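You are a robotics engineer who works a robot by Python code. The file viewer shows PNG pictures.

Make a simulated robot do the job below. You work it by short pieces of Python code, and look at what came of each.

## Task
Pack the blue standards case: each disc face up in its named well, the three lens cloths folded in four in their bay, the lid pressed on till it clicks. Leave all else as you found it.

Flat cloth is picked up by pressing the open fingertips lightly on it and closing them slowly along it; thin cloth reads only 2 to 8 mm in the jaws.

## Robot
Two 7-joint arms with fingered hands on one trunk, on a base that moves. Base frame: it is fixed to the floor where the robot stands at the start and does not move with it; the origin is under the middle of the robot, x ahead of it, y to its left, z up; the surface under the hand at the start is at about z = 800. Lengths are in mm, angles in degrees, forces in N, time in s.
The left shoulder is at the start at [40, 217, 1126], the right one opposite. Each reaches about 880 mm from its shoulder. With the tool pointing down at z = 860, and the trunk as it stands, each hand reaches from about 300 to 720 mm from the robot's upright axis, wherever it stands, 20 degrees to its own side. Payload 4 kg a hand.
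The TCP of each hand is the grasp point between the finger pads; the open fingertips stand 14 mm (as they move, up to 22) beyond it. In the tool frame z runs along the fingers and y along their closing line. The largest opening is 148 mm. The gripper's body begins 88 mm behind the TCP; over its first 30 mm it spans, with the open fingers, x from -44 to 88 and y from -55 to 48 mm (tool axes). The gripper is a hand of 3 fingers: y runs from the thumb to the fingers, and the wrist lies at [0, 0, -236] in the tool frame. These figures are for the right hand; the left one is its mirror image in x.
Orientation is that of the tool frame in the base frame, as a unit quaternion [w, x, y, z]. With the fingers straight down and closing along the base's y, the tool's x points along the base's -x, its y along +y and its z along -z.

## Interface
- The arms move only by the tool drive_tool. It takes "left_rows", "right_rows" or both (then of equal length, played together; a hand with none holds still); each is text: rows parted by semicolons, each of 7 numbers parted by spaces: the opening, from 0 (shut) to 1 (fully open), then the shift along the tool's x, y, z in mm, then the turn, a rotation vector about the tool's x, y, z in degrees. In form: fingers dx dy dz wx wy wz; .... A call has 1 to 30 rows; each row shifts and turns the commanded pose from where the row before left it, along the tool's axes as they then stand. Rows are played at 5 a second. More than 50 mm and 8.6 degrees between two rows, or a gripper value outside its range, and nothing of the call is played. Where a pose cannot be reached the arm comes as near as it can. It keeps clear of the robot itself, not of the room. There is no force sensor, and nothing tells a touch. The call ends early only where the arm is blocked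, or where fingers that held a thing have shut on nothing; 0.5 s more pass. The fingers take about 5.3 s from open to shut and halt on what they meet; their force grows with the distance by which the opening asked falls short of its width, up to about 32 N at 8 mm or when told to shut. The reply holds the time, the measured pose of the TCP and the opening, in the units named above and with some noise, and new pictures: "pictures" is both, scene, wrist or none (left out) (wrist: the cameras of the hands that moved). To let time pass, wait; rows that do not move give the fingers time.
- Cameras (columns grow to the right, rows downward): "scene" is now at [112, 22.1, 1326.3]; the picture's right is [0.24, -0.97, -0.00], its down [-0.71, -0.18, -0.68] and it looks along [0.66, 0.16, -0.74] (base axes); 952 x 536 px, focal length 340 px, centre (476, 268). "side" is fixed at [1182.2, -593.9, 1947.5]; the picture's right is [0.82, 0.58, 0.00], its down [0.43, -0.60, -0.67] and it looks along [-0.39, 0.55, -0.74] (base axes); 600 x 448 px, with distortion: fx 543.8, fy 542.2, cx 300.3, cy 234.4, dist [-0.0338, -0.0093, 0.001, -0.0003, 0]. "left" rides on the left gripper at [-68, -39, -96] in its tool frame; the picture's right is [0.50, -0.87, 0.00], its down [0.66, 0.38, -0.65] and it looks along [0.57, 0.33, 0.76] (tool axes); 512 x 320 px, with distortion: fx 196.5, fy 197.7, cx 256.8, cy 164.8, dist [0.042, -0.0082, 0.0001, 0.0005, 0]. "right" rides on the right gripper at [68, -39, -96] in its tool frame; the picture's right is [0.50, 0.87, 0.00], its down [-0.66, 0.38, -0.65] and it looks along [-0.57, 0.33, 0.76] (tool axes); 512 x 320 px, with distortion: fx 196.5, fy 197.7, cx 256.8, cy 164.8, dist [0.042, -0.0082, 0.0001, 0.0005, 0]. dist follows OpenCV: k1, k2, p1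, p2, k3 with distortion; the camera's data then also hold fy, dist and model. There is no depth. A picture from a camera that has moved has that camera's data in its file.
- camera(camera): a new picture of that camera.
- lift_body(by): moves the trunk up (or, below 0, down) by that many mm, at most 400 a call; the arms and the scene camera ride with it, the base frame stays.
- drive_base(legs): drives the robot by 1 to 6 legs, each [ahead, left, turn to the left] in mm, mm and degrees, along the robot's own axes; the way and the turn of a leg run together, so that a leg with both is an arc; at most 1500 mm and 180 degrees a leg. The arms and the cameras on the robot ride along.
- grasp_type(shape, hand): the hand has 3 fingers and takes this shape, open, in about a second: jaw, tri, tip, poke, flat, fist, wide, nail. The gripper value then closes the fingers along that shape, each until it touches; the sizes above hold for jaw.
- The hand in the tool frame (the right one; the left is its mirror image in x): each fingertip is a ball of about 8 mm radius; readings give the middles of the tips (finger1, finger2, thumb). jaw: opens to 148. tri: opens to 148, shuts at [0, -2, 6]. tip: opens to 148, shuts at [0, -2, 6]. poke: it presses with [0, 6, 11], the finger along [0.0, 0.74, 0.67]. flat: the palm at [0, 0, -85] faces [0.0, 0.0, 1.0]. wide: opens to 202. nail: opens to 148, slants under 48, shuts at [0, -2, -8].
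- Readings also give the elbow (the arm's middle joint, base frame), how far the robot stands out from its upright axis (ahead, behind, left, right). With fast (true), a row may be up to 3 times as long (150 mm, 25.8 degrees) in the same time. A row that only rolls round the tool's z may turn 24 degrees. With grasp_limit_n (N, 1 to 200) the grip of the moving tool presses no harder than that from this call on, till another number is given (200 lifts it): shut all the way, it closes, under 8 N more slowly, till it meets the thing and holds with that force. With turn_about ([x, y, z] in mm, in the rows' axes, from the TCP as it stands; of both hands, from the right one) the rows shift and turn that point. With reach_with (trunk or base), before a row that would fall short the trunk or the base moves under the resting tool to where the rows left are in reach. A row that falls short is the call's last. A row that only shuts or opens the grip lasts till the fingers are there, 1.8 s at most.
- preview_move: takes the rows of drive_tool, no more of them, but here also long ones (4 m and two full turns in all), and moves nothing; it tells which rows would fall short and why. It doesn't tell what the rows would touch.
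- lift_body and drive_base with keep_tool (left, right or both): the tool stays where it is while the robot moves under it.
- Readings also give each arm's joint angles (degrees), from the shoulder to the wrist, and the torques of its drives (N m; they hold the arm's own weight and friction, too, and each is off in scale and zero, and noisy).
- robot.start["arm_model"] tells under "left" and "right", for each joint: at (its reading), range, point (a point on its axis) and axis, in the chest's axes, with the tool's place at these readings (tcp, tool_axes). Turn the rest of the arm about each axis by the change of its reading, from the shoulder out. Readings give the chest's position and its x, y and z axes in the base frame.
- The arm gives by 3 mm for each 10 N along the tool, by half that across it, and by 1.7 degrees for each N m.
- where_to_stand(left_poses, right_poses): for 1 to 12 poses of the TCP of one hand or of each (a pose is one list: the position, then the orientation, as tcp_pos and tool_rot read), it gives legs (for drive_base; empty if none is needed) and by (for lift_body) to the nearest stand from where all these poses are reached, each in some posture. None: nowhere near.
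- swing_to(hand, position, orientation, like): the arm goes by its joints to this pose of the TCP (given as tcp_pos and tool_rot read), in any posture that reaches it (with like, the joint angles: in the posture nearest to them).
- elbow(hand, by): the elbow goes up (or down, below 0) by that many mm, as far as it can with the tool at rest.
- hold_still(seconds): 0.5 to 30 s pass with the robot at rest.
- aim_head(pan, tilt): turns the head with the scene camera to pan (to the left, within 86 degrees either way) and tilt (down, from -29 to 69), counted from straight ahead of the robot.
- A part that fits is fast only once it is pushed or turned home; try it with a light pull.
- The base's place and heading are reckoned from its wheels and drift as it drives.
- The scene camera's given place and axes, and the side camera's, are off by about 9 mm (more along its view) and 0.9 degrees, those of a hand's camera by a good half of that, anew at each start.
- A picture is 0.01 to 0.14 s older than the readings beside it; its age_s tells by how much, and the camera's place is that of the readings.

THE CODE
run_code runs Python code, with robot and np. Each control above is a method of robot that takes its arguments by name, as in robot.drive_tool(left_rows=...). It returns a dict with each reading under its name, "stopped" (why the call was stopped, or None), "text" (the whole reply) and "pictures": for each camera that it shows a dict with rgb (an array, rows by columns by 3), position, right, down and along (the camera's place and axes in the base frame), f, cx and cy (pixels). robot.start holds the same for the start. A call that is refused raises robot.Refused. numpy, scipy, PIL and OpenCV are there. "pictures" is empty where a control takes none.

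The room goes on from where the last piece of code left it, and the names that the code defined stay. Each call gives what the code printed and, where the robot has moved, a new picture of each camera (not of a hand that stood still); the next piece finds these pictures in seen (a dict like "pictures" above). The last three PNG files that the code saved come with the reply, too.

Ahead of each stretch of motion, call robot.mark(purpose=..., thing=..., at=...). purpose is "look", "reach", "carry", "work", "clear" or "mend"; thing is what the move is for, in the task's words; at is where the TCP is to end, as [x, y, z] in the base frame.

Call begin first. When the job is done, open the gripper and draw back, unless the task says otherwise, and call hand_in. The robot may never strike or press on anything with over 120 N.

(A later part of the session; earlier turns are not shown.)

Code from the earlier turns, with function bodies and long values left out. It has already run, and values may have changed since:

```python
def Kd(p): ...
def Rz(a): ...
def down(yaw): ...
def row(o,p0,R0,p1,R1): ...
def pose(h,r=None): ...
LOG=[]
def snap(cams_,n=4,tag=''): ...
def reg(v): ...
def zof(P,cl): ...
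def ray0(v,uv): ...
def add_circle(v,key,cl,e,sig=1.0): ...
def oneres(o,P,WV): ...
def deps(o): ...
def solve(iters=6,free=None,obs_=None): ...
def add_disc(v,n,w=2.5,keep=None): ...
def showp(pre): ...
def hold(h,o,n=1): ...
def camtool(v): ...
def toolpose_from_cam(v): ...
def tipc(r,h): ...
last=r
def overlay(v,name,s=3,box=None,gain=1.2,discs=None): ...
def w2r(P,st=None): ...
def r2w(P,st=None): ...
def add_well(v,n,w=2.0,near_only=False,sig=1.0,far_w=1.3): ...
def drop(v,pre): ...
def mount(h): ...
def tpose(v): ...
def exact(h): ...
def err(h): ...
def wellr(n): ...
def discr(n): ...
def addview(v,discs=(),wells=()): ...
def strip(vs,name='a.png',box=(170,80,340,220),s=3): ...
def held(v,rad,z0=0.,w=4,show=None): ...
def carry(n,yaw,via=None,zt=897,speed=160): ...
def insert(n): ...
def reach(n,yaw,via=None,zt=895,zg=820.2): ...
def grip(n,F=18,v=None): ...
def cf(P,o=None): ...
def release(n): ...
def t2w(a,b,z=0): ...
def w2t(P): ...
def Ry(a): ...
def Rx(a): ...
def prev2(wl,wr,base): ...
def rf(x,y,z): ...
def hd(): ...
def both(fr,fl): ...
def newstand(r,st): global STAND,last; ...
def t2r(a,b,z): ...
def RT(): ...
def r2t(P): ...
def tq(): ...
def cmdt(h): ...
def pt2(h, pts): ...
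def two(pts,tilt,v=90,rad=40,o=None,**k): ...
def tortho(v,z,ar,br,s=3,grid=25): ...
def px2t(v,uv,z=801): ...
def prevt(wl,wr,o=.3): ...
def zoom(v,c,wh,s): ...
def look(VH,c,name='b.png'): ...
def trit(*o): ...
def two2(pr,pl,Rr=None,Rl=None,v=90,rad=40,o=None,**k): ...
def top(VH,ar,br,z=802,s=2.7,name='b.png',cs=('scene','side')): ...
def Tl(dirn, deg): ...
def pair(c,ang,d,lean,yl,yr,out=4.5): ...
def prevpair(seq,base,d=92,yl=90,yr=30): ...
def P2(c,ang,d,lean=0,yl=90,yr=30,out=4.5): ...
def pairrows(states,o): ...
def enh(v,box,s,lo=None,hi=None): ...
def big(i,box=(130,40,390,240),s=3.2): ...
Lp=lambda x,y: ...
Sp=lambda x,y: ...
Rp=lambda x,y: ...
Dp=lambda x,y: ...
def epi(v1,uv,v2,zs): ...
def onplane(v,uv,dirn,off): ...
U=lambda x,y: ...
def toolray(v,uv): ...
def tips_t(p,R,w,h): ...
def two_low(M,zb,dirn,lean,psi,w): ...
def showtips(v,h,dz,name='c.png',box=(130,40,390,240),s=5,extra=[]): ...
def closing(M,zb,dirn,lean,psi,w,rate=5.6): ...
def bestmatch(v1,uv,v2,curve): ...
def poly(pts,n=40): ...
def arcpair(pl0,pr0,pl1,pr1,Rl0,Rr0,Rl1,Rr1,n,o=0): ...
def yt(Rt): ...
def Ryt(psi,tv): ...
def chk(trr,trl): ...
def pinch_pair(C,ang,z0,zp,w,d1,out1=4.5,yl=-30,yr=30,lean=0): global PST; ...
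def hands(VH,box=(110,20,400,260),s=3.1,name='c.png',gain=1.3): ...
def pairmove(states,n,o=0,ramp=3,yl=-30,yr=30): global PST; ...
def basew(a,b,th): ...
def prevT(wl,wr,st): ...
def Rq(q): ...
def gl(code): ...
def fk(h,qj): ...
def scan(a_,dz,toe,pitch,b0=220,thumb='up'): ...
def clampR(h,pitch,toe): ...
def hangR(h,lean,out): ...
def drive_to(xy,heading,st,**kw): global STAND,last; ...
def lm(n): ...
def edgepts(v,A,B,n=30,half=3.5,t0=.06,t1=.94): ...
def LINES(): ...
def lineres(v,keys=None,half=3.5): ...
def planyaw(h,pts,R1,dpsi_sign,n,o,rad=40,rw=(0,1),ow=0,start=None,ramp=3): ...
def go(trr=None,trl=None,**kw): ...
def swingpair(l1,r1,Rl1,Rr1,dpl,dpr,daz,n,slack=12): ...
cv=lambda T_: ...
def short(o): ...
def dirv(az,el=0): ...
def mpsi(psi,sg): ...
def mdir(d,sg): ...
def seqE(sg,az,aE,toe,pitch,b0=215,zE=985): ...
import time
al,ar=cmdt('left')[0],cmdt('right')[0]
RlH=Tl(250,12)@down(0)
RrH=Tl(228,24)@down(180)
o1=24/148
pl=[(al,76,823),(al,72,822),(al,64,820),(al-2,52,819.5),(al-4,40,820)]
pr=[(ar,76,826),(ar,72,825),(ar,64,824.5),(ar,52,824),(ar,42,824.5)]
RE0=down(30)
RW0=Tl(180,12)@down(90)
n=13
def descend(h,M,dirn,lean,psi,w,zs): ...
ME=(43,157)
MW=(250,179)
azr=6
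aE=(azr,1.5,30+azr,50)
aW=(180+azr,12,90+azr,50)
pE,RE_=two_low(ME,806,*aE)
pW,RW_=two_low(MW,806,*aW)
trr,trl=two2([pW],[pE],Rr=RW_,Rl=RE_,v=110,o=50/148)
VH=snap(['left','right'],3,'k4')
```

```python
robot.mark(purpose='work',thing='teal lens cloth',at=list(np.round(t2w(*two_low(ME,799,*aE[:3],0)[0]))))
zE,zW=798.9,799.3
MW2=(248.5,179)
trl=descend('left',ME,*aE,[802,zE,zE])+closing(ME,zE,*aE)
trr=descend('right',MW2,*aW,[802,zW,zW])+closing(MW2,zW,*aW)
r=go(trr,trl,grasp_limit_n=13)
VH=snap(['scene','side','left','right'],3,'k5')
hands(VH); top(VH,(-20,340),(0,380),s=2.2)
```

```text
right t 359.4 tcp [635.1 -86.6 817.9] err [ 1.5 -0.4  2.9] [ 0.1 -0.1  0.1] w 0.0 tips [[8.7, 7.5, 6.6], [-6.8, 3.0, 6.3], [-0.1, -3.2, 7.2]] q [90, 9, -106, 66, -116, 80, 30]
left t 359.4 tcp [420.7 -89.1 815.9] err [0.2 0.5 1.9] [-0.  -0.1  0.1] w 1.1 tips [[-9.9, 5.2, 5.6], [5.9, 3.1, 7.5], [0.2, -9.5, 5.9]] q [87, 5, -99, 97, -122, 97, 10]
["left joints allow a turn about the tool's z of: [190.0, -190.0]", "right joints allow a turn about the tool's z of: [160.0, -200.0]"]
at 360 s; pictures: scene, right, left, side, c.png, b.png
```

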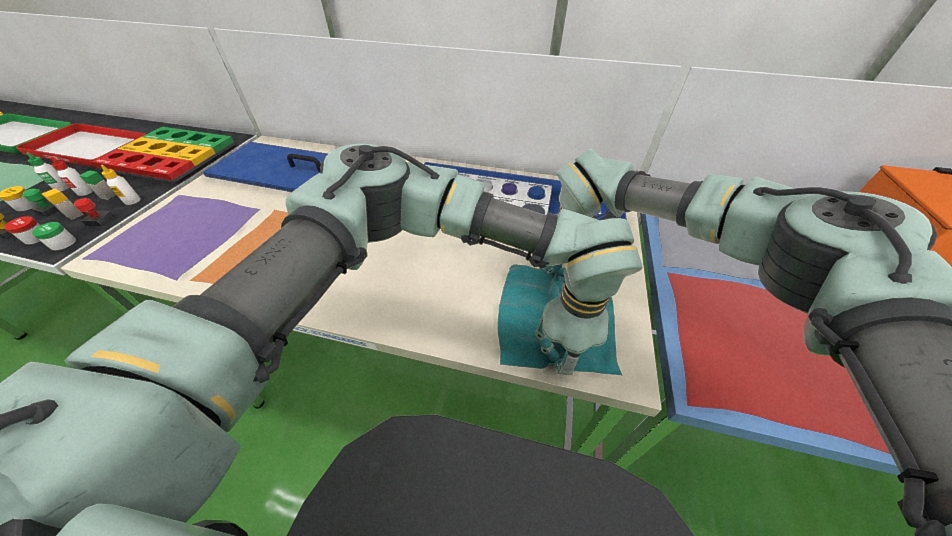

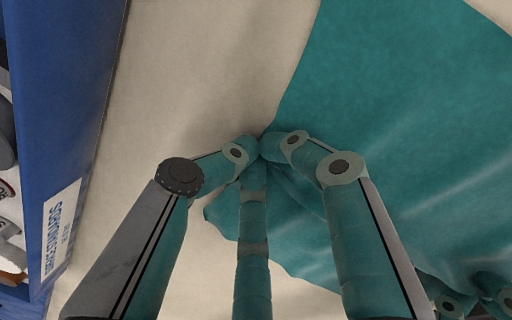

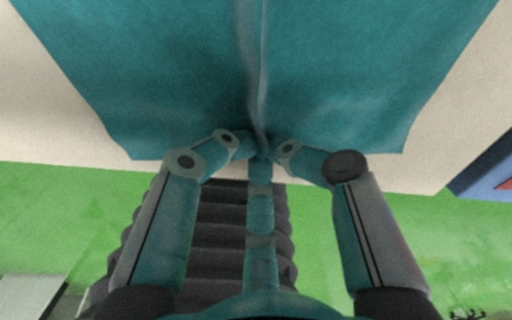

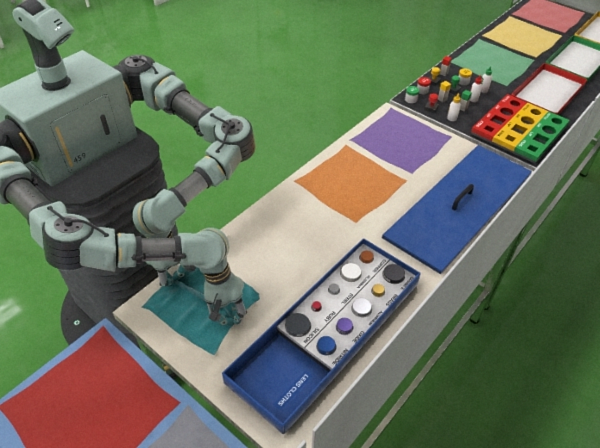

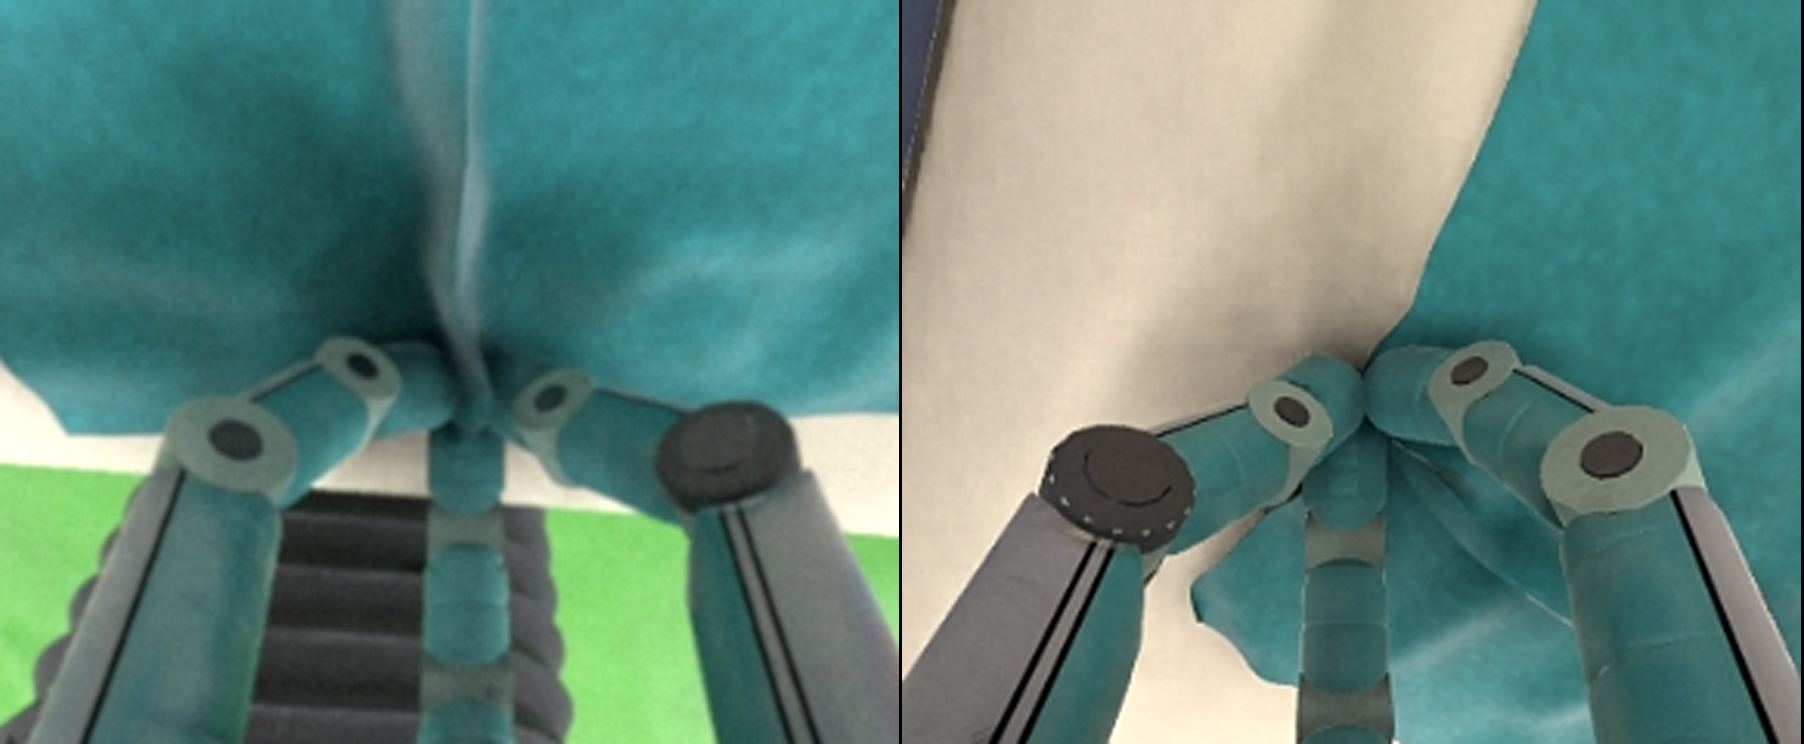

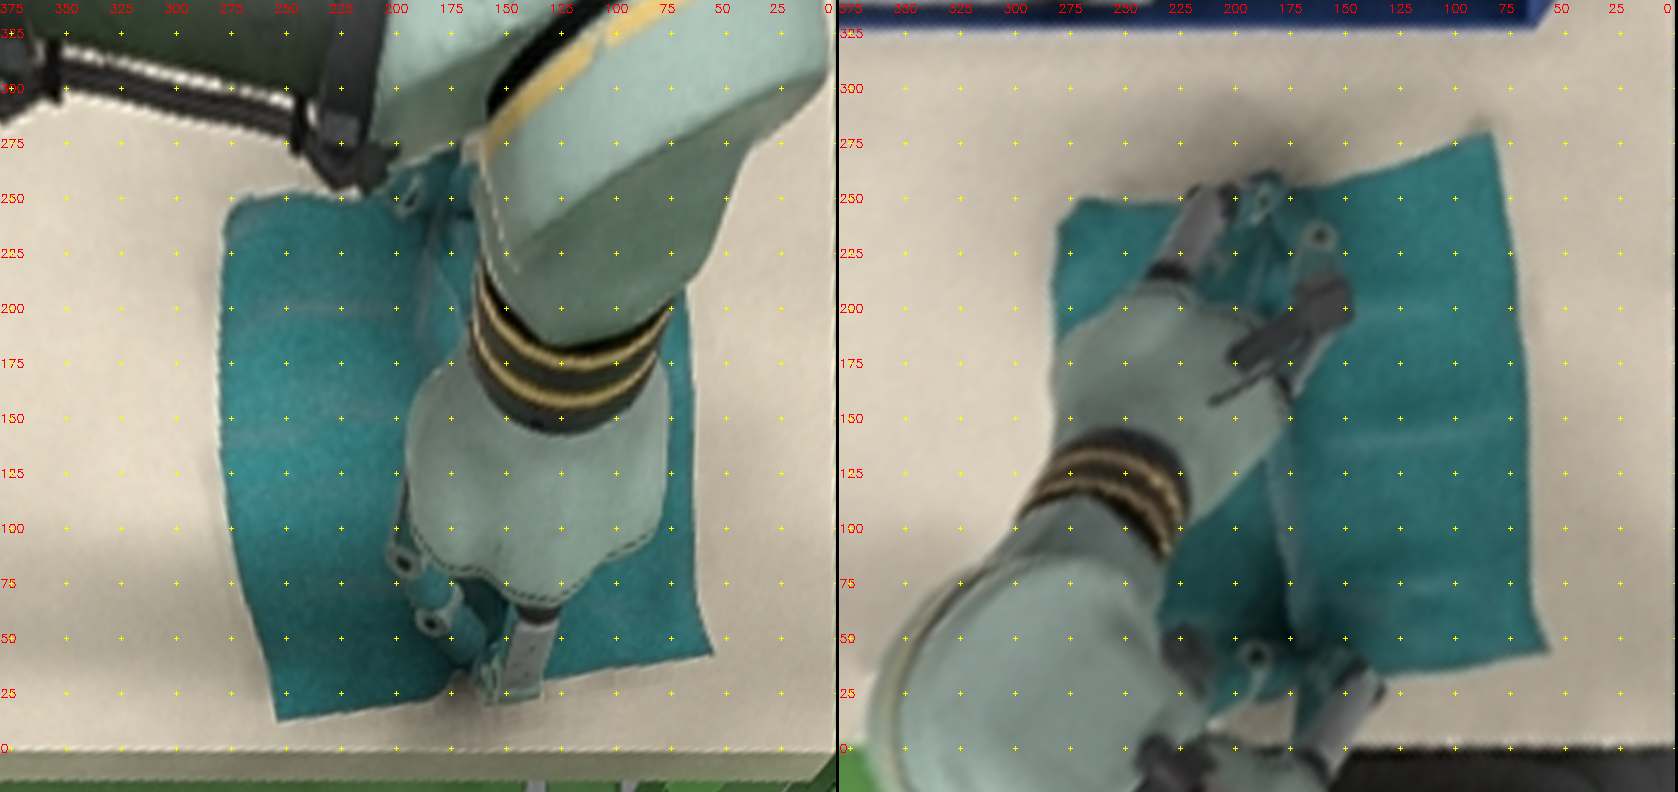

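```python
l0,r0=cmdt('left'),cmdt('right'); print(l0,r0,np.linalg.norm(l0-r0))
RE1=Tl(110,6)@down(30+18); RW1=Tl(195,17)@down(90+18)
l1=np.array([78,205,962.]); r1=l1+211*dirv(18,-1)
robot.mark(purpose='work',thing='teal lens cloth',at=list(np.round(t2w(*l1))))
trr,trl=two2([r0+[0,0,105],r1],[l0+[0,0,105],l1],Rr=RW1,Rl=RE1,v=90,rad=60,o=0,rw=(.4,1))
chk(trr,trl)
print(short(prevt([(l1,RE1),((125,200,962),Tl(110,15)@down(45))],[(r1,RW1),((290,220,842),Tl(210,20)@down(105))])))
r=go(trr,trl)
VH=snap(['scene','side','left','right'],3,'k6')
look(VH,(180,240,900))
```

```text
[ 39.2 156.6 814. ] [251.2 179.3 815. ] 213.1831841599179
right max step 17.0 max turn 1.9 14
left max step 15.0 max turn 2.0 14
dist [213. 213. 213. 213. 214. 214. 214. 214. 214. 214. 213. 212. 211. 211.]
ok
right t 363.6 tcp [670.8   1.6 957.3] err [ 1.6 -0.2 -1. ] [ 0.3 -0.  -0.3] w 0.0 tips [[8.5, 8.0, 7.2], [-7.7, 4.3, 6.0], [-0.1, -3.2, 7.2]] q [102, -4, -103, 50, -109, 88, 11]
left t 363.6 tcp [464.7 -45.6 961.5] err [ 1.2 -0.7 -0.5] [0.1 0.4 0. ] w 1.1 tips [[-9.9, 5.2, 5.6], [5.9, 3.1, 7.5], [0.2, -9.5, 5.9]] q [100, 16, -90, 101, -114, 103, 11]
["left joints allow a turn about the tool's z of: [180.0, -190.0]", "right joints allow a turn about the tool's z of: [170.0, -180.0]"]
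scene box (404, 156) s 4
side box (152, 187) s 5
at 364 s; pictures: scene, right, left, side, b.png
```

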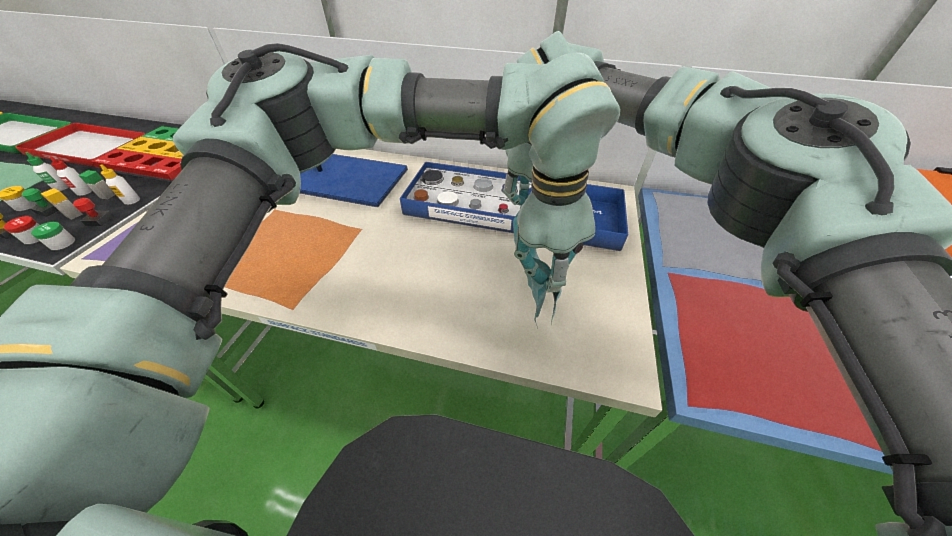

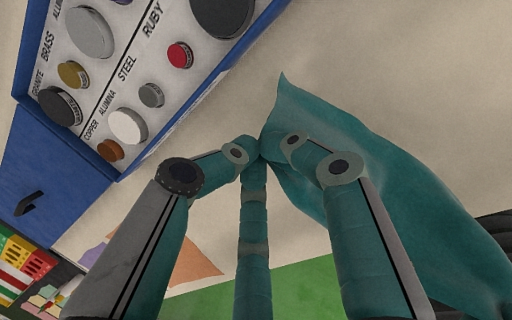

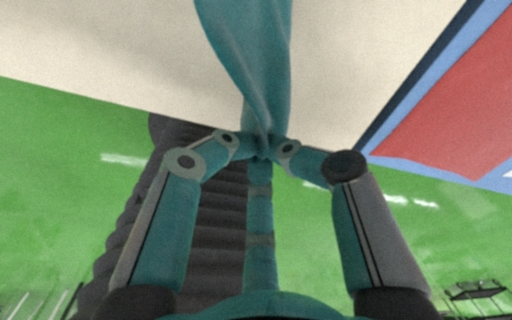

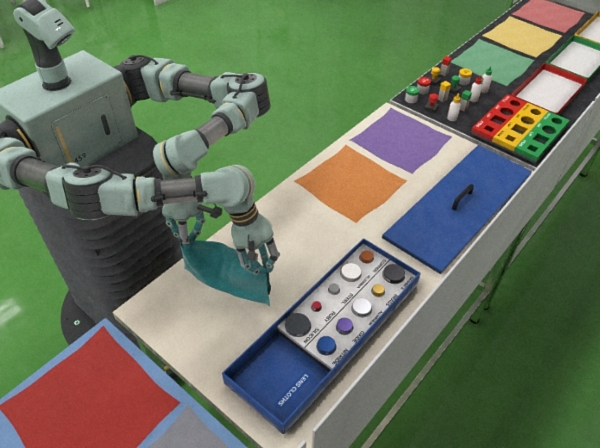

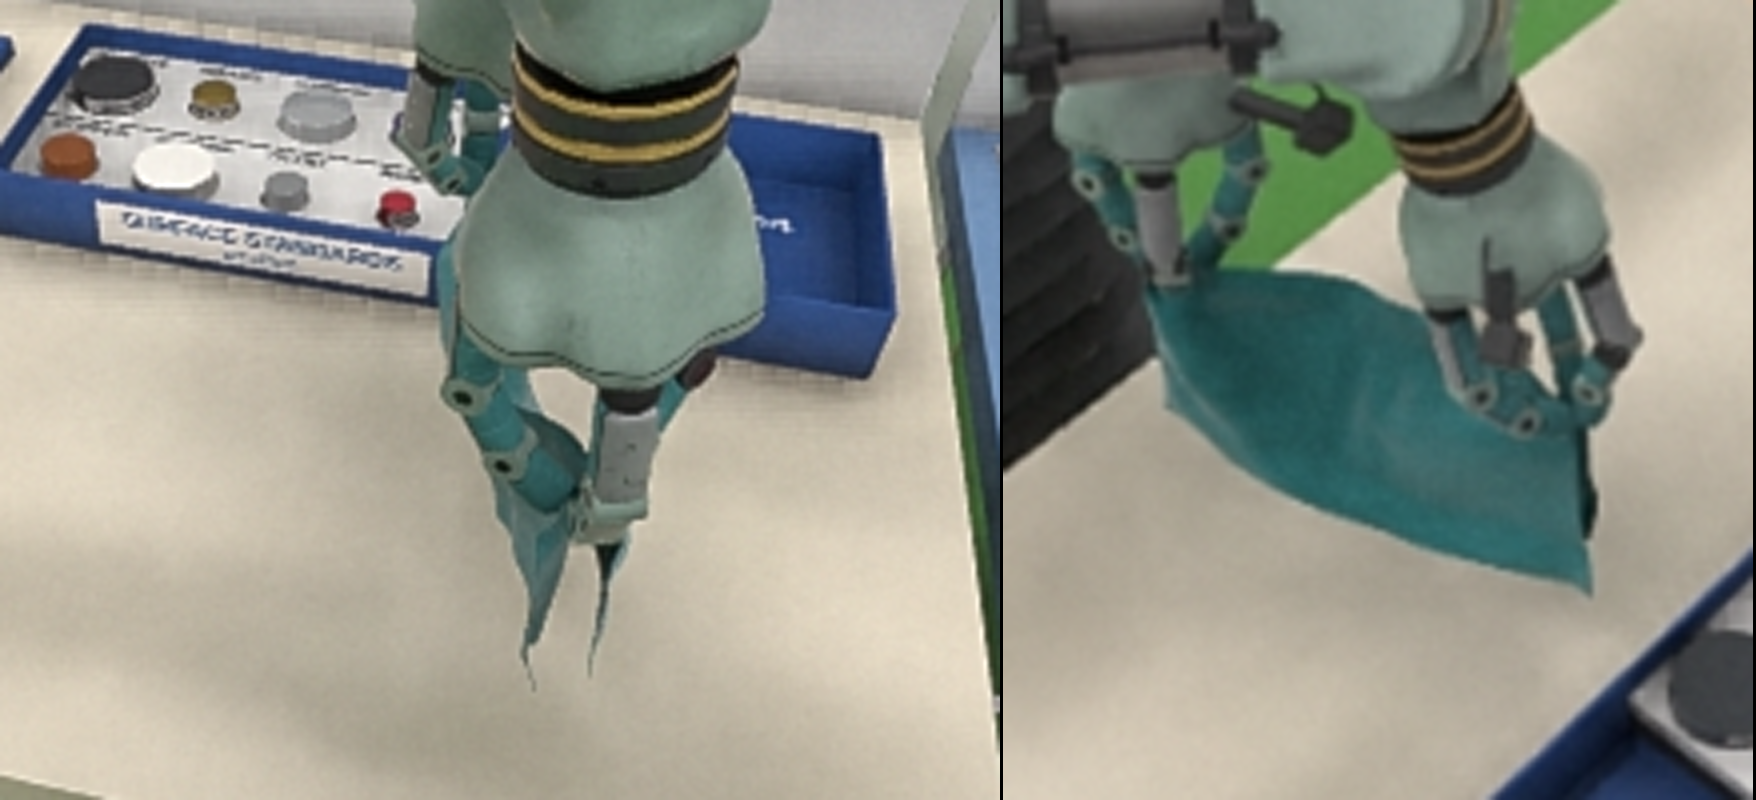

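```python
RE2=Tl(110,15)@down(45); RW2=Tl(215,20)@down(95)
pl=[(100,204,962),(112,202,962),(120,200,962)]
pr=[(288,285,925),(285,240,865),(279,204,829)]
robot.mark(purpose='work',thing='teal lens cloth',at=list(np.round(t2w(*pr[-1]))))
trr,trl=two2(pr,pl,Rr=RW2,Rl=RE2,v=80,rad=30,o=0)
# keep the ridge just taut: place the left hand along its path by distance
for i,(a_,b_) in enumerate(zip(trr,trl)):
    d=a_[1]-b_[1]; h=np.hypot(d[0],d[1]); want=np.sqrt(210**2-d[2]**2)
    p=b_[1].copy(); p[:2]+=d[:2]/h*(h-want); trl[i]=(0,p,b_[2])
chk(trr,trl); print([np.round(r2t(t[1])).tolist() for t in trl])
r=go(trr,trl)
VH=snap(['scene','side','left','right'],3,'k7')
look(VH,(180,220,880))
```

```text
right max step 15.2 max turn 1.5 13
left max step 4.8 max turn 0.9 13
dist [210. 210. 210. 210. 210. 210. 210. 210. 210. 210. 210. 210. 210.]
[[81.0, 205.0, 962.0], [84.0, 206.0, 962.0], [89.0, 206.0, 962.0], [93.0, 206.0, 962.0], [95.0, 205.0, 962.0], [96.0, 204.0, 962.0], [98.0, 203.0, 962.0], [101.0, 202.0, 962.0], [104.0, 201.0, 962.0], [107.0, 201.0, 962.0], [111.0, 200.0, 962.0], [115.0, 200.0, 962.0], [117.0, 200.0, 962.0]]
right t 367.5 tcp [664.4 -64.2 828.6] err [ 0.8 -0.1 -0.4] [-0.2  0.1  0.3] w 0.0 tips [[8.5, 8.0, 7.2], [-5.6, 4.1, 6.3], [-0.1, -3.2, 7.2]] q [88, 11, -100, 64, -114, 71, 31]
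left t 367.5 tcp [502.4 -54.3 961.8] err [ 1.  -0.8 -0.2] [ 0.2  0.2 -0.2] w 1.1 tips [[-9.9, 5.2, 5.6], [5.6, 4.1, 7.2], [0.2, -9.5, 5.9]] q [96, 19, -86, 98, -115, 97, 5]
["left joints allow a turn about the tool's z of: [20.0, -190.0]", "right joints allow a turn about the tool's z of: [160.0, -200.0]"]
scene box (413, 165) s 4
side box (147, 197) s 5
at 367 s; pictures: scene, right, left, side, b.png
```

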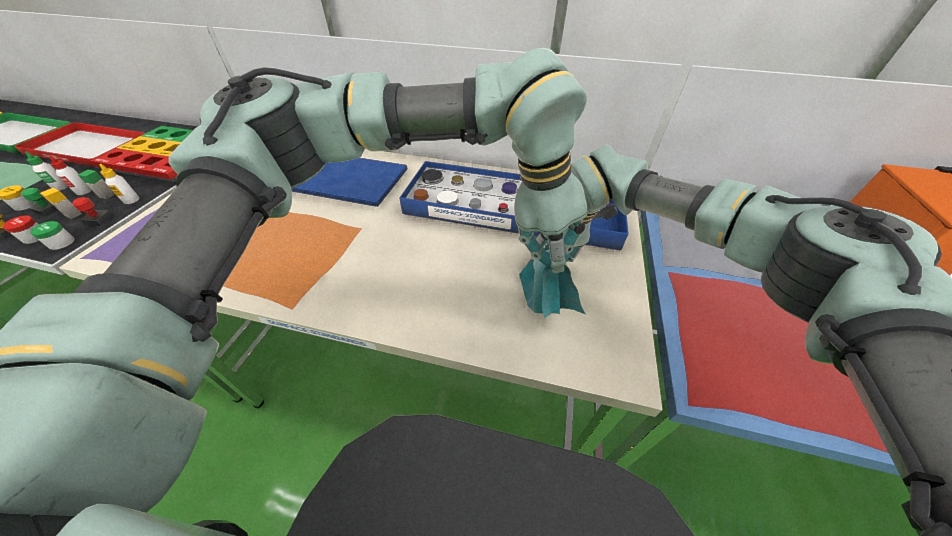

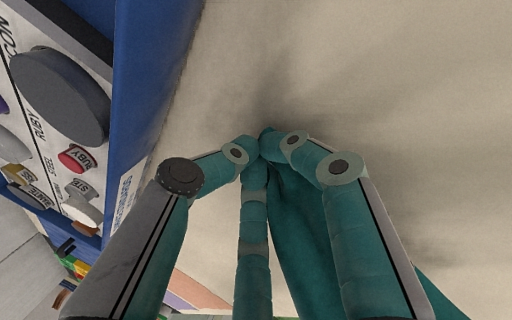

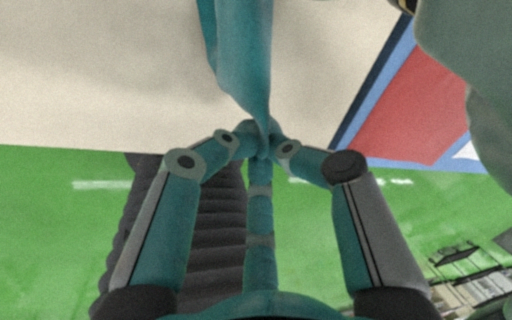

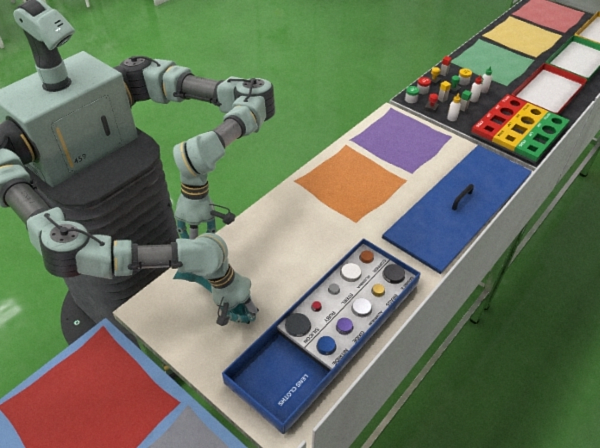

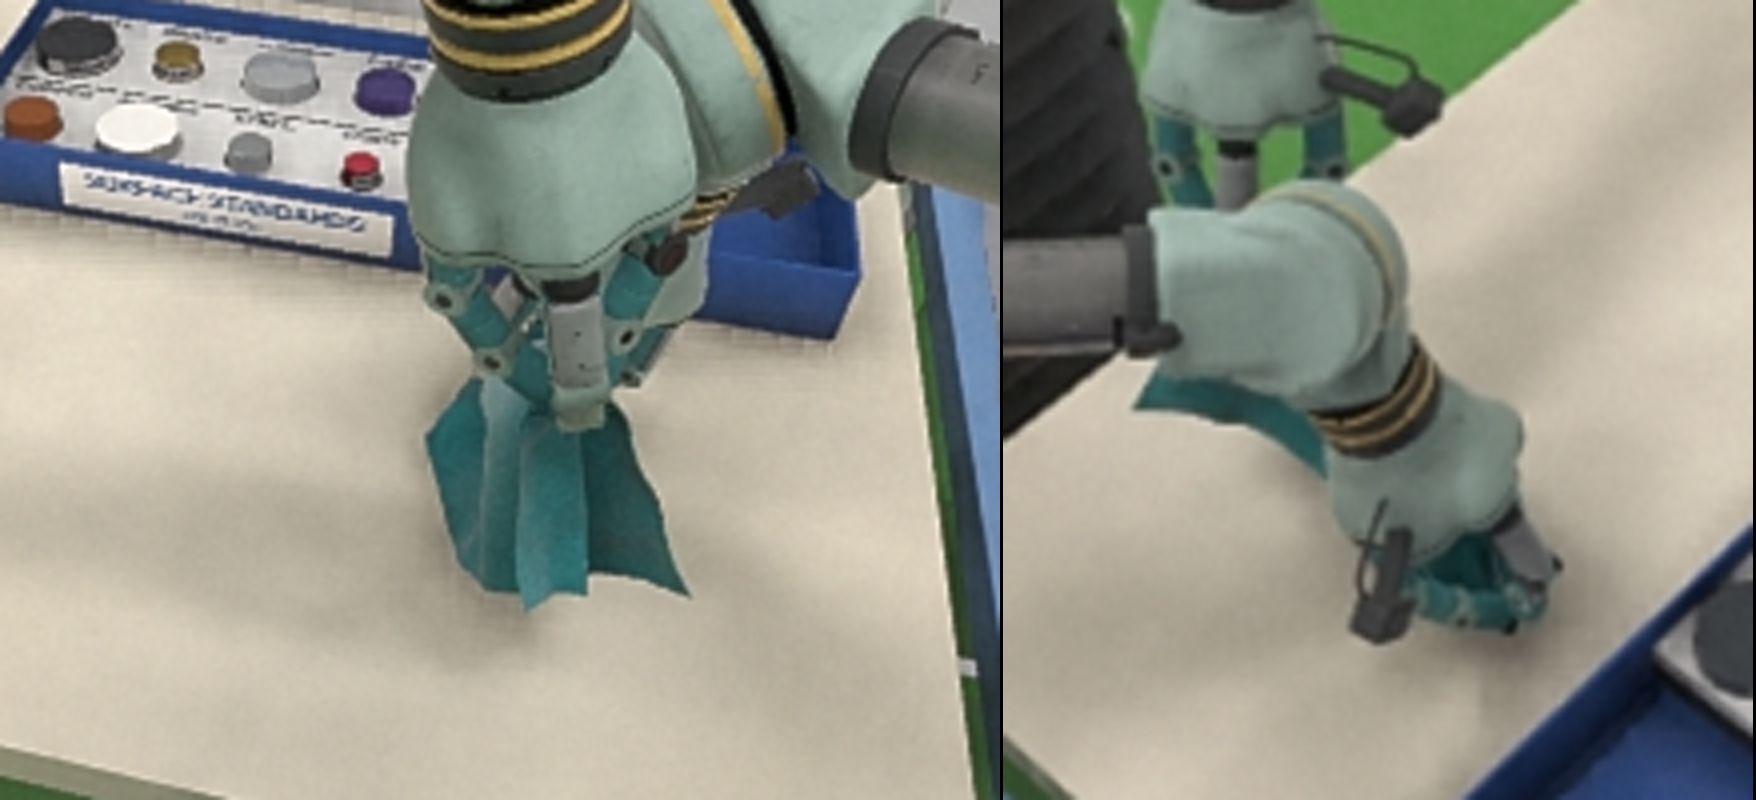

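```python
def seqO(bE,toe,pitch,psi,al=-45):
    E=np.array([49,bE,823.]); W=E+210*dirv(al); P=E+[-64,-59,-20]
    RE=Tl(al+90,15)@down(30+al); RW=Tl(170,10)@down(90+al)
    Rc=Rz(toe)@Tl(180,90-pitch)@down(psi)
    st=-115*dirv(al+90)+[0,0,105]
    wl=[((117,200,962),RE2),(E+st,down(30+al))]+[(E,RE)]*5
    wr=[((270,150,950),Tl(215,15)@down(80)),(W+st,down(90+al)),(W,RW),(W+[-20,-30,80],Tl(200,15)@down(80)),(P-90*Rc[:,2]+[30,-40,90],Rz(toe/2)@Tl(200,45)@down((psi+80)/2)),(P-50*Rc[:,2],Rc),(P,Rc)]
    return wl,wr
for sa in(-386,-460,-520):
    for toe in(0,25,45):
        for psi in(150,30):
            print(sa,toe,psi,short(prevT(*seqO(290,toe,12,psi),(sa,215,0))))
```

```text
-386 0 150 right: row 5, 6, 7 (row 5: joint 4 at its end (1 is at the shoulder); short by 10
-386 0 30 right: row 5, 6, 7 (row 5: joint 4 at its end (1 is at the shoulder); short by 10
-386 25 150 right: row 5, 6, 7 (row 5: joint 4 at its end (1 is at the shoulder); short by 99
-386 25 30 right: row 5, 6, 7 (row 5: joint 4 at its end (1 is at the shoulder); short by 95
-386 45 150 right: row 5, 6, 7 (row 5: joint 4 at its end (1 is at the shoulder); short by 84
-386 45 30 right: row 5, 6, 7 (row 5: joint 4 at its end (1 is at the shoulder); short by 76
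-460 0 150 right: row 5, 6, 7 (row 5: joint 4, 5 at its end (1 is at the shoulder); short by
-460 0 30 right: row 5, 6, 7 (row 5: joint 4, 5 at its end (1 is at the shoulder); short by
-460 25 150 right: row 5, 6, 7 (row 5: joint 4, 5 at its end (1 is at the shoulder); short by
-460 25 30 right: row 5, 6, 7 (row 5: joint 4, 5 at its end (1 is at the shoulder); short by
-460 45 150 right: row 5, 6, 7 (row 5: joint 4 at its end (1 is at the shoulder); short by 20
-460 45 30 right: row 5, 6, 7 (row 5: joint 4 at its end (1 is at the shoulder); short by 17
-520 0 150 right: row 1, 2, 3, 5, 6, 7 (row 1: the arm is stretched; short by 82.0 mm and 7.
-520 0 30 right: row 1, 2, 3, 5, 6, 7 (row 1: the arm is stretched; short by 82.0 mm and 7.
-520 25 150 right: row 1, 2, 3, 5, 6, 7 (row 1: the arm is stretched; short by 82.0 mm and 7.
-520 25 30 right: row 1, 2, 3, 5, 6, 7 (row 1: the arm is stretched; short by 82.0 mm and 7.
-520 45 150 right: row 1, 2, 3, 6, 7 (row 1: the arm is stretched; short by 82.0 mm and 7.0 d
-520 45 30 right: row 1, 2, 3, 6, 7 (row 1: the arm is stretched; short by 82.0 mm and 7.0 d
at 367 s; pictures: scene, side
```

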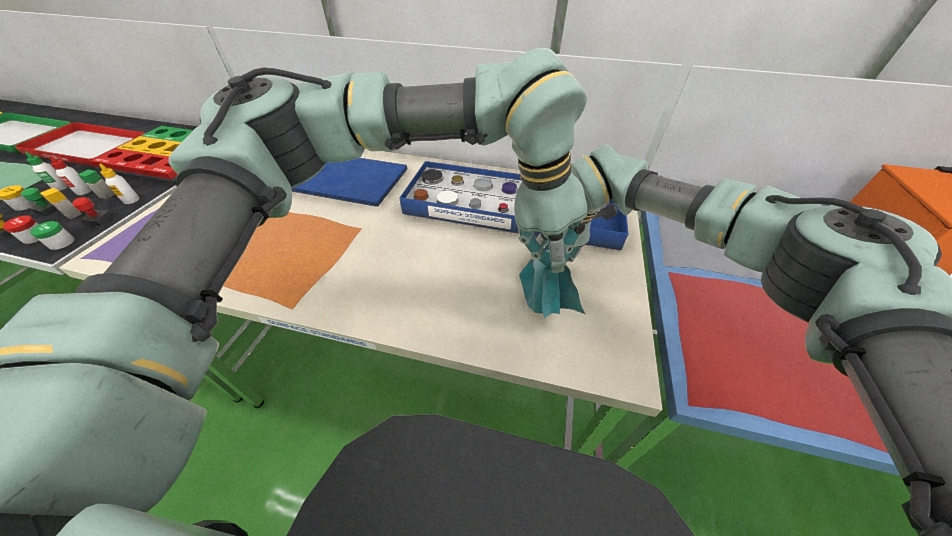

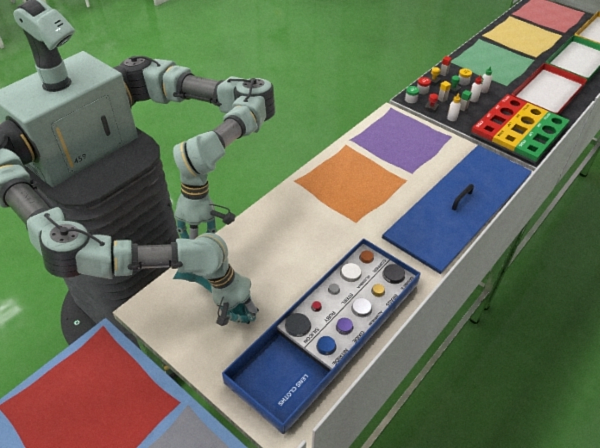

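```python
def prevR(wl,wr):
    # poses given in the robot's own frame
    cur=last['robot x, y, heading']; kw={}
    for h,wps in(('left',wl),('right',wr)):
        if not wps: continue
        p,R=pose(h); rows=[]
        for P,Rt in wps:
            Rb=Rz(cur[2]); P=Rb@np.array(P,float)+[cur[0],cur[1],0]; Rt=Rb@Rt
            rows.append(row(.3,p,R,P,Rt)); p,R=P,Rt
        kw[h+'_rows']=';'.join(rows)
    return [l for l in robot.preview_move(**kw)['text'].split('\n') if 'fingertips' not in l]
import re
def code(o):
    if 'every row' in o[0]: return 'ok'
    s=' '.join(o); m=re.search(r'fall short: row ([\d, ]+)\(row \d+: ([^;]*); short by ([\d.]+) mm and ([\d.]+)',s)
    if not m: return s[:60]
    w=m.group(2).replace(' (1 is at the shoulder)','').replace(' at its end','').replace('joint ','j').replace('the arm is ','')
    return f"r{m.group(1).strip().replace(' ','')}:{w[:14]}:{float(m.group(3)):.0f}/{float(m.group(4)):.0f}"
t0=time.time()
for x in(380,440,500,560):
  for y in(0,-120):
    out=[]
    for toe in(0,25,45,60):
        Rc=Rz(toe)@Tl(180,90-12)@down(150); P=np.array([x,y,803.])
        wr=[((620,-200,900),Tl(200,30)@down(110)),(np.array([max(x+60,540),y-70,830]),Rz(toe)@Tl(180,60)@down(150)),(P-40*Rc[:,2],Rc),(P,Rc)]
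        wl=[((520,330,960),down(30))]*4
        out.append(code(prevR(wl,wr)))
    print(x,y,out)
print(time.time()-t0)
for j in robot.start['arm_model']['right']['joints'] if 'joints' in robot.start['arm_model']['right'] else []: print(j)
```

```text
380 0 ['r2,3,4:j5:81/27', 'r2,3,4:j5:87/36', 'ok', 'ok']
380 -120 ['r2,3,4:j5:54/28', 'r2,3,4:j5:48/31', 'ok', 'ok']
440 0 ['r2,3,4:j5:81/27', 'r2,3,4:j5:87/36', 'ok', 'ok']
440 -120 ['r2,3,4:j5:54/28', 'r2,3,4:j5:48/31', 'ok', 'ok']
500 0 ['r2,3,4:j3, 5:69/24', 'r2,3,4:j5:80/35', 'ok', 'ok']
500 -120 ['r2,3,4:j5:45/27', 'r2,3,4:j5:38/27', 'ok', 'ok']
560 0 ['r2,3,4:j5:58/22', 'r2,3,4:j5:64/30', 'ok', 'ok']
560 -120 ['r2,3,4:j5:30/24', 'r2,3,4:j5:22/22', 'ok', 'ok']
5.255293130874634
at 367 s; pictures: scene, side
```

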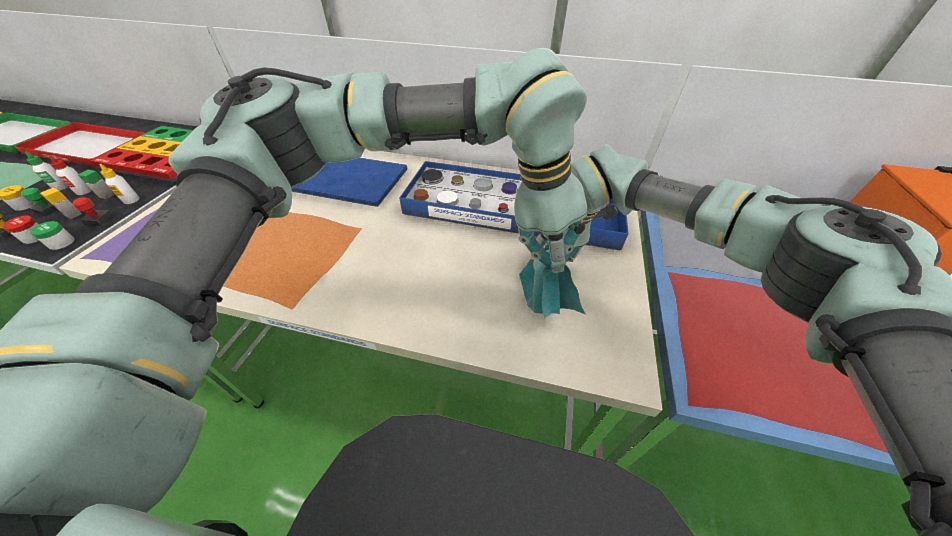

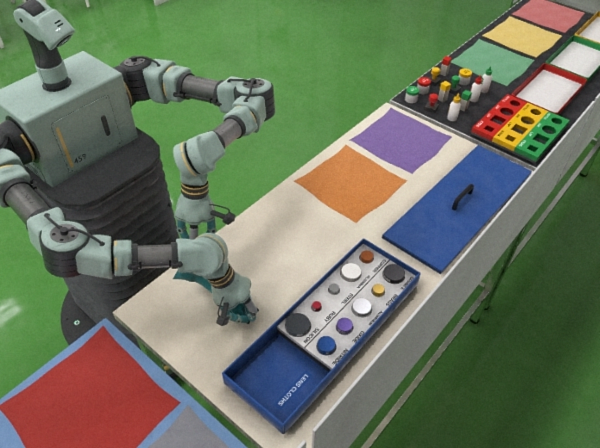

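```python
AL=-42
def layplan(bE,aE_=47,al=AL):
    E=np.array([aE_,bE,823.]); W=E+210*dirv(al)+[0,0,1]; u=dirv(al+90)
    RE0=down(30+al); RW0=Tl(200,6)@down(90+al)
    RE=Tl(al+90,15)@down(30+al); RW=Tl(al+110,10)@down(90+al)
    return E,W,u,RE0,RW0,RE,RW
E,W,u,RE0,RW0,REf,RWf=layplan(282)
st=-145*u+[0,0,115]
Pc=np.array([-16,E[1]-64+4,804.])
for toe in(45,50,55):
  for psi in(150,30):
    Rc=Rz(toe)@Tl(180,90-12)@down(psi)
    wl=[(E+st,RE0)]+[(E,REf)]*6
    wr=[(W+st,RW0),(W,RWf),(W+[0,-20,70],Tl(230,15)@down(60)),((120,60,880),Rz(toe)@Tl(180,35)@down((psi+40)/2)),((10,90,860),Rz(toe)@Tl(180,60)@down(psi)),(Pc-55*Rc[:,2],Rc),(Pc,Rc)]
    print(toe,psi,code(prevT(wl,wr,(-386,215,0))))
print(E+st,W+st,E,W)
```

```text
45 150 r5,6,7:j4, 5:28/14
45 30 r5,6:j4, 5:18/4
50 150 ok
50 30 ok
55 150 ok
55 30 ok
[-50.  174.2 938. ] [106.   33.7 939. ] [ 47. 282. 823.] [203.1 141.5 824. ]
at 367 s; pictures: scene, side
```

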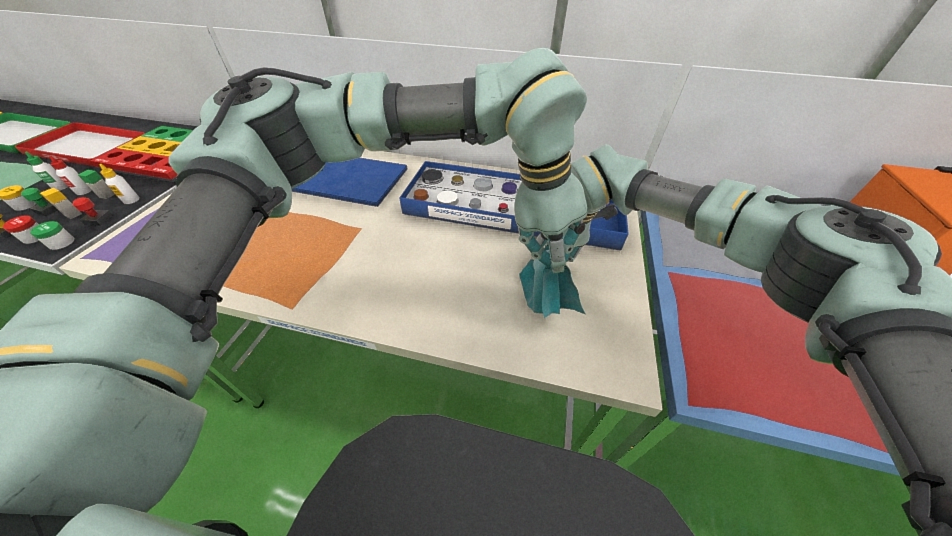

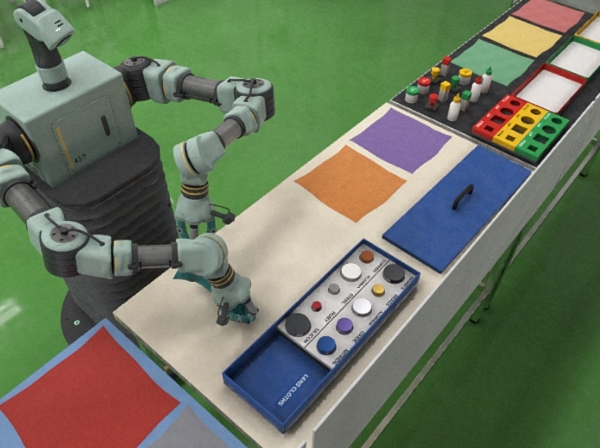

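```python
robot.mark(purpose='mend',thing='teal lens cloth',at=list(np.round(t2w(*(W+st)))))
trr,trl=swingpair(E+st+[0,0,4],W+st+[0,0,4],RE0,RW0,-57,-47,-43,16,slack=2)
chk(trr,trl); print([np.round(r2t(t[1])).tolist() for t in trr])
r=go(trr,trl)
VH=snap(['scene','side','left','right'],3,'k8')
look(VH,(30,100,880))
```

```text
right max step 24.3 max turn 3.9 16
left max step 13.6 max turn 4.7 16
dist [210. 210. 209. 209. 209. 208. 208. 208. 208. 208. 209. 209. 209. 210. 210. 210.]
[[279.0, 201.0, 832.0], [277.0, 196.0, 838.0], [275.0, 187.0, 847.0], [269.0, 175.0, 858.0], [261.0, 161.0, 871.0], [250.0, 146.0, 884.0], [238.0, 131.0, 895.0], [224.0, 117.0, 906.0], [208.0, 102.0, 916.0], [190.0, 88.0, 924.0], [172.0, 75.0, 932.0], [152.0, 61.0, 937.0], [134.0, 50.0, 941.0], [120.0, 42.0, 943.0], [111.0, 36.0, 943.0], [106.0, 34.0, 943.0]]
right t 372.0 tcp [ 477.  -218.8  941.9] err [ 1.1 -0.8 -1.1] [0.2 0.1 0.1] w 0.0 tips [[8.5, 8.0, 7.2], [-4.8, 4.7, 5.8], [-0.1, -3.2, 7.2]] q [105, 41, -100, 110, -114, 98, 80]
left t 372.0 tcp [334.4 -64.3 942. ] err [ 1.2 -0.4  0. ] [0.  0.2 0.1] w 0.8 tips [[-10.2, 4.3, 6.3], [5.6, 4.1, 7.2], [0.2, -9.5, 5.9]] q [104, 7, -92, 118, -109, 100, -22]
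["left joints allow a turn about the tool's z of: [150.0, -230.0]", "right joints allow a turn about the tool's z of: [120.0, -250.0]"]
scene box (482, 250) s 4
side box (69, 194) s 5
at 372 s; pictures: scene, right, left, side, b.png
```

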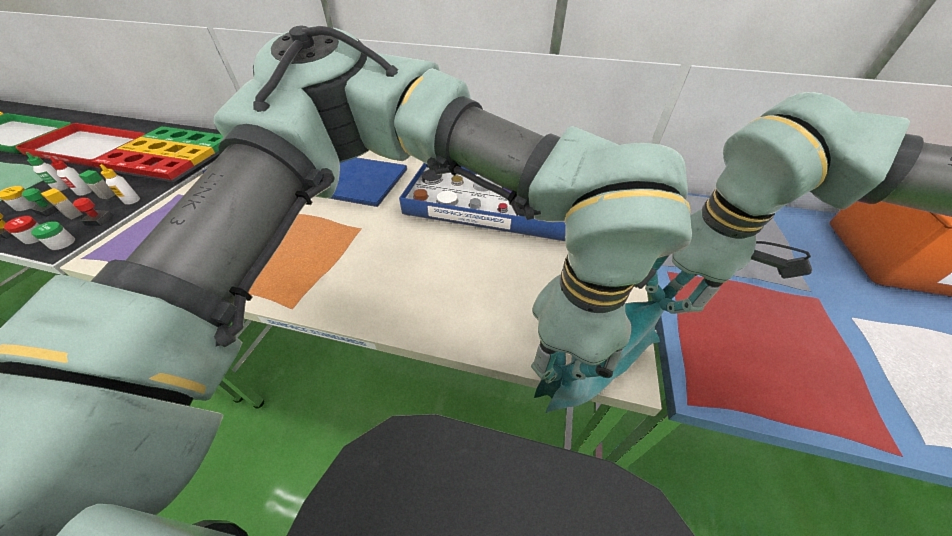

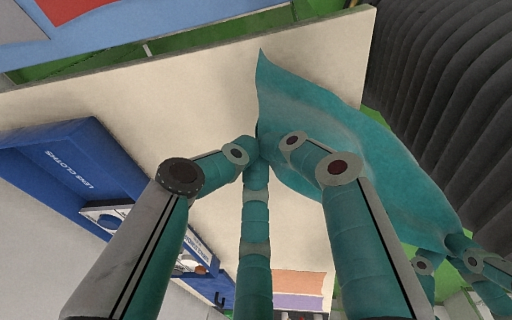

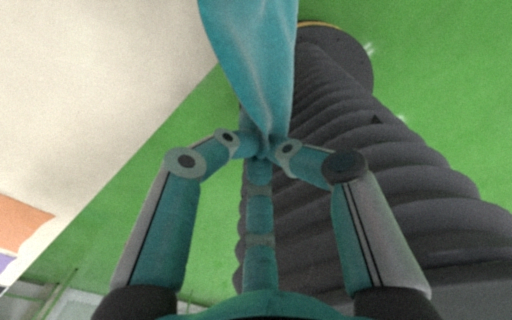

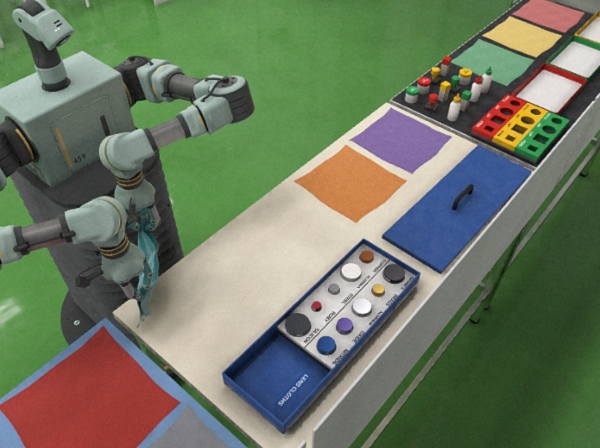

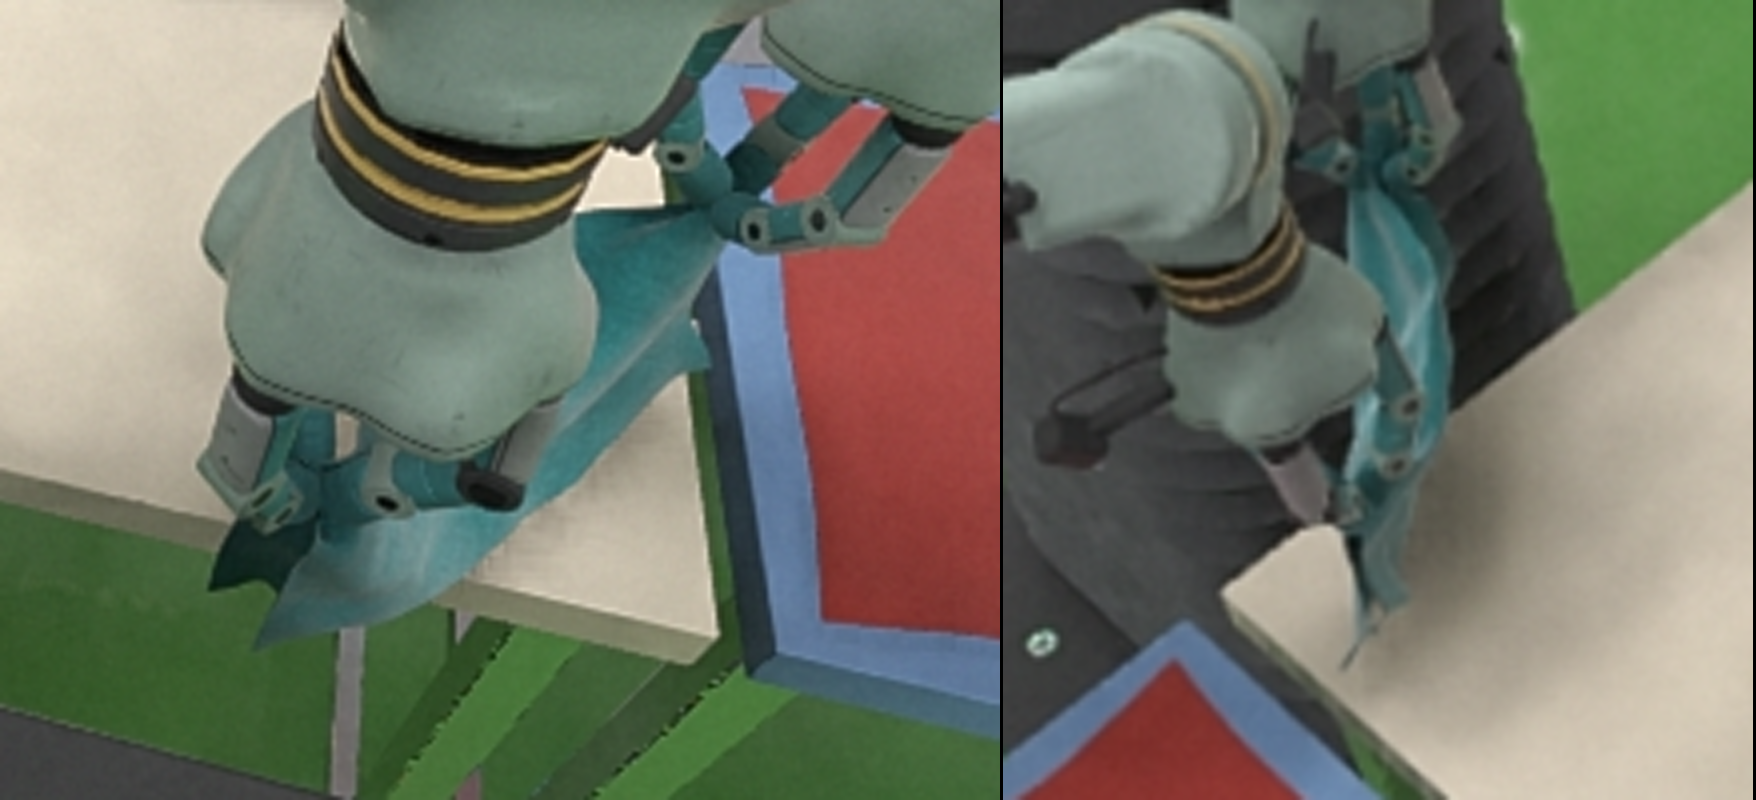

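```python
def drape(E,W,u,REf,RWf,steps=((-138,918),(-92,899),(-48,870),(-10,832),(0,823)),v=75):
    pl=[E+s*u+[0,0,z-823] for s,z in steps]; pr=[W+s*u+[0,0,z-823] for s,z in steps]
    return two2(pr,pl,Rr=RWf,Rl=REf,v=v,rad=20,o=0)
robot.mark(purpose='work',thing='teal lens cloth',at=list(np.round(t2w(*E))))
trr,trl=drape(E,W,u,REf,RWf)
chk(trr,trl)
r=go(trr,trl)
VH=snap(['scene','side','left','right'],4,'k9')
top(VH,(-80,260),(0,350),s=2.4)
look(VH,(30,200,800),'c.png')
```

```text
right max step 14.3 max turn 1.1 16
left max step 14.3 max turn 1.1 16
dist [210. 210. 210. 210. 210. 210. 210. 210. 210. 210. 210. 210. 210. 210. 210. 210.]
right t 376.7 tcp [ 583.2 -120.3  823.4] err [ 0.9 -0.8 -0.6] [ 0.2 -0.2  0.3] w 0.0 tips [[8.5, 8.0, 7.2], [-4.8, 4.7, 5.8], [-0.1, -3.2, 7.2]] q [92, 7, -109, 61, -113, 101, 63]
left t 376.7 tcp [440.9  34.6 822.8] err [ 1.3  0.  -0.2] [ 0.2  0.  -0.1] w 0.8 tips [[-10.2, 4.3, 6.3], [5.6, 4.1, 7.2], [0.2, -9.3, 6.0]] q [88, 30, -100, 106, -107, 85, -53]
["left joints allow a turn about the tool's z of: [120.0, -260.0]", "right joints allow a turn about the tool's z of: [130.0, -230.0]"]
scene box (408, 262) s 4
side box (105, 190) s 5
at 377 s; pictures: scene, right, left, side, b.png, c.png
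```

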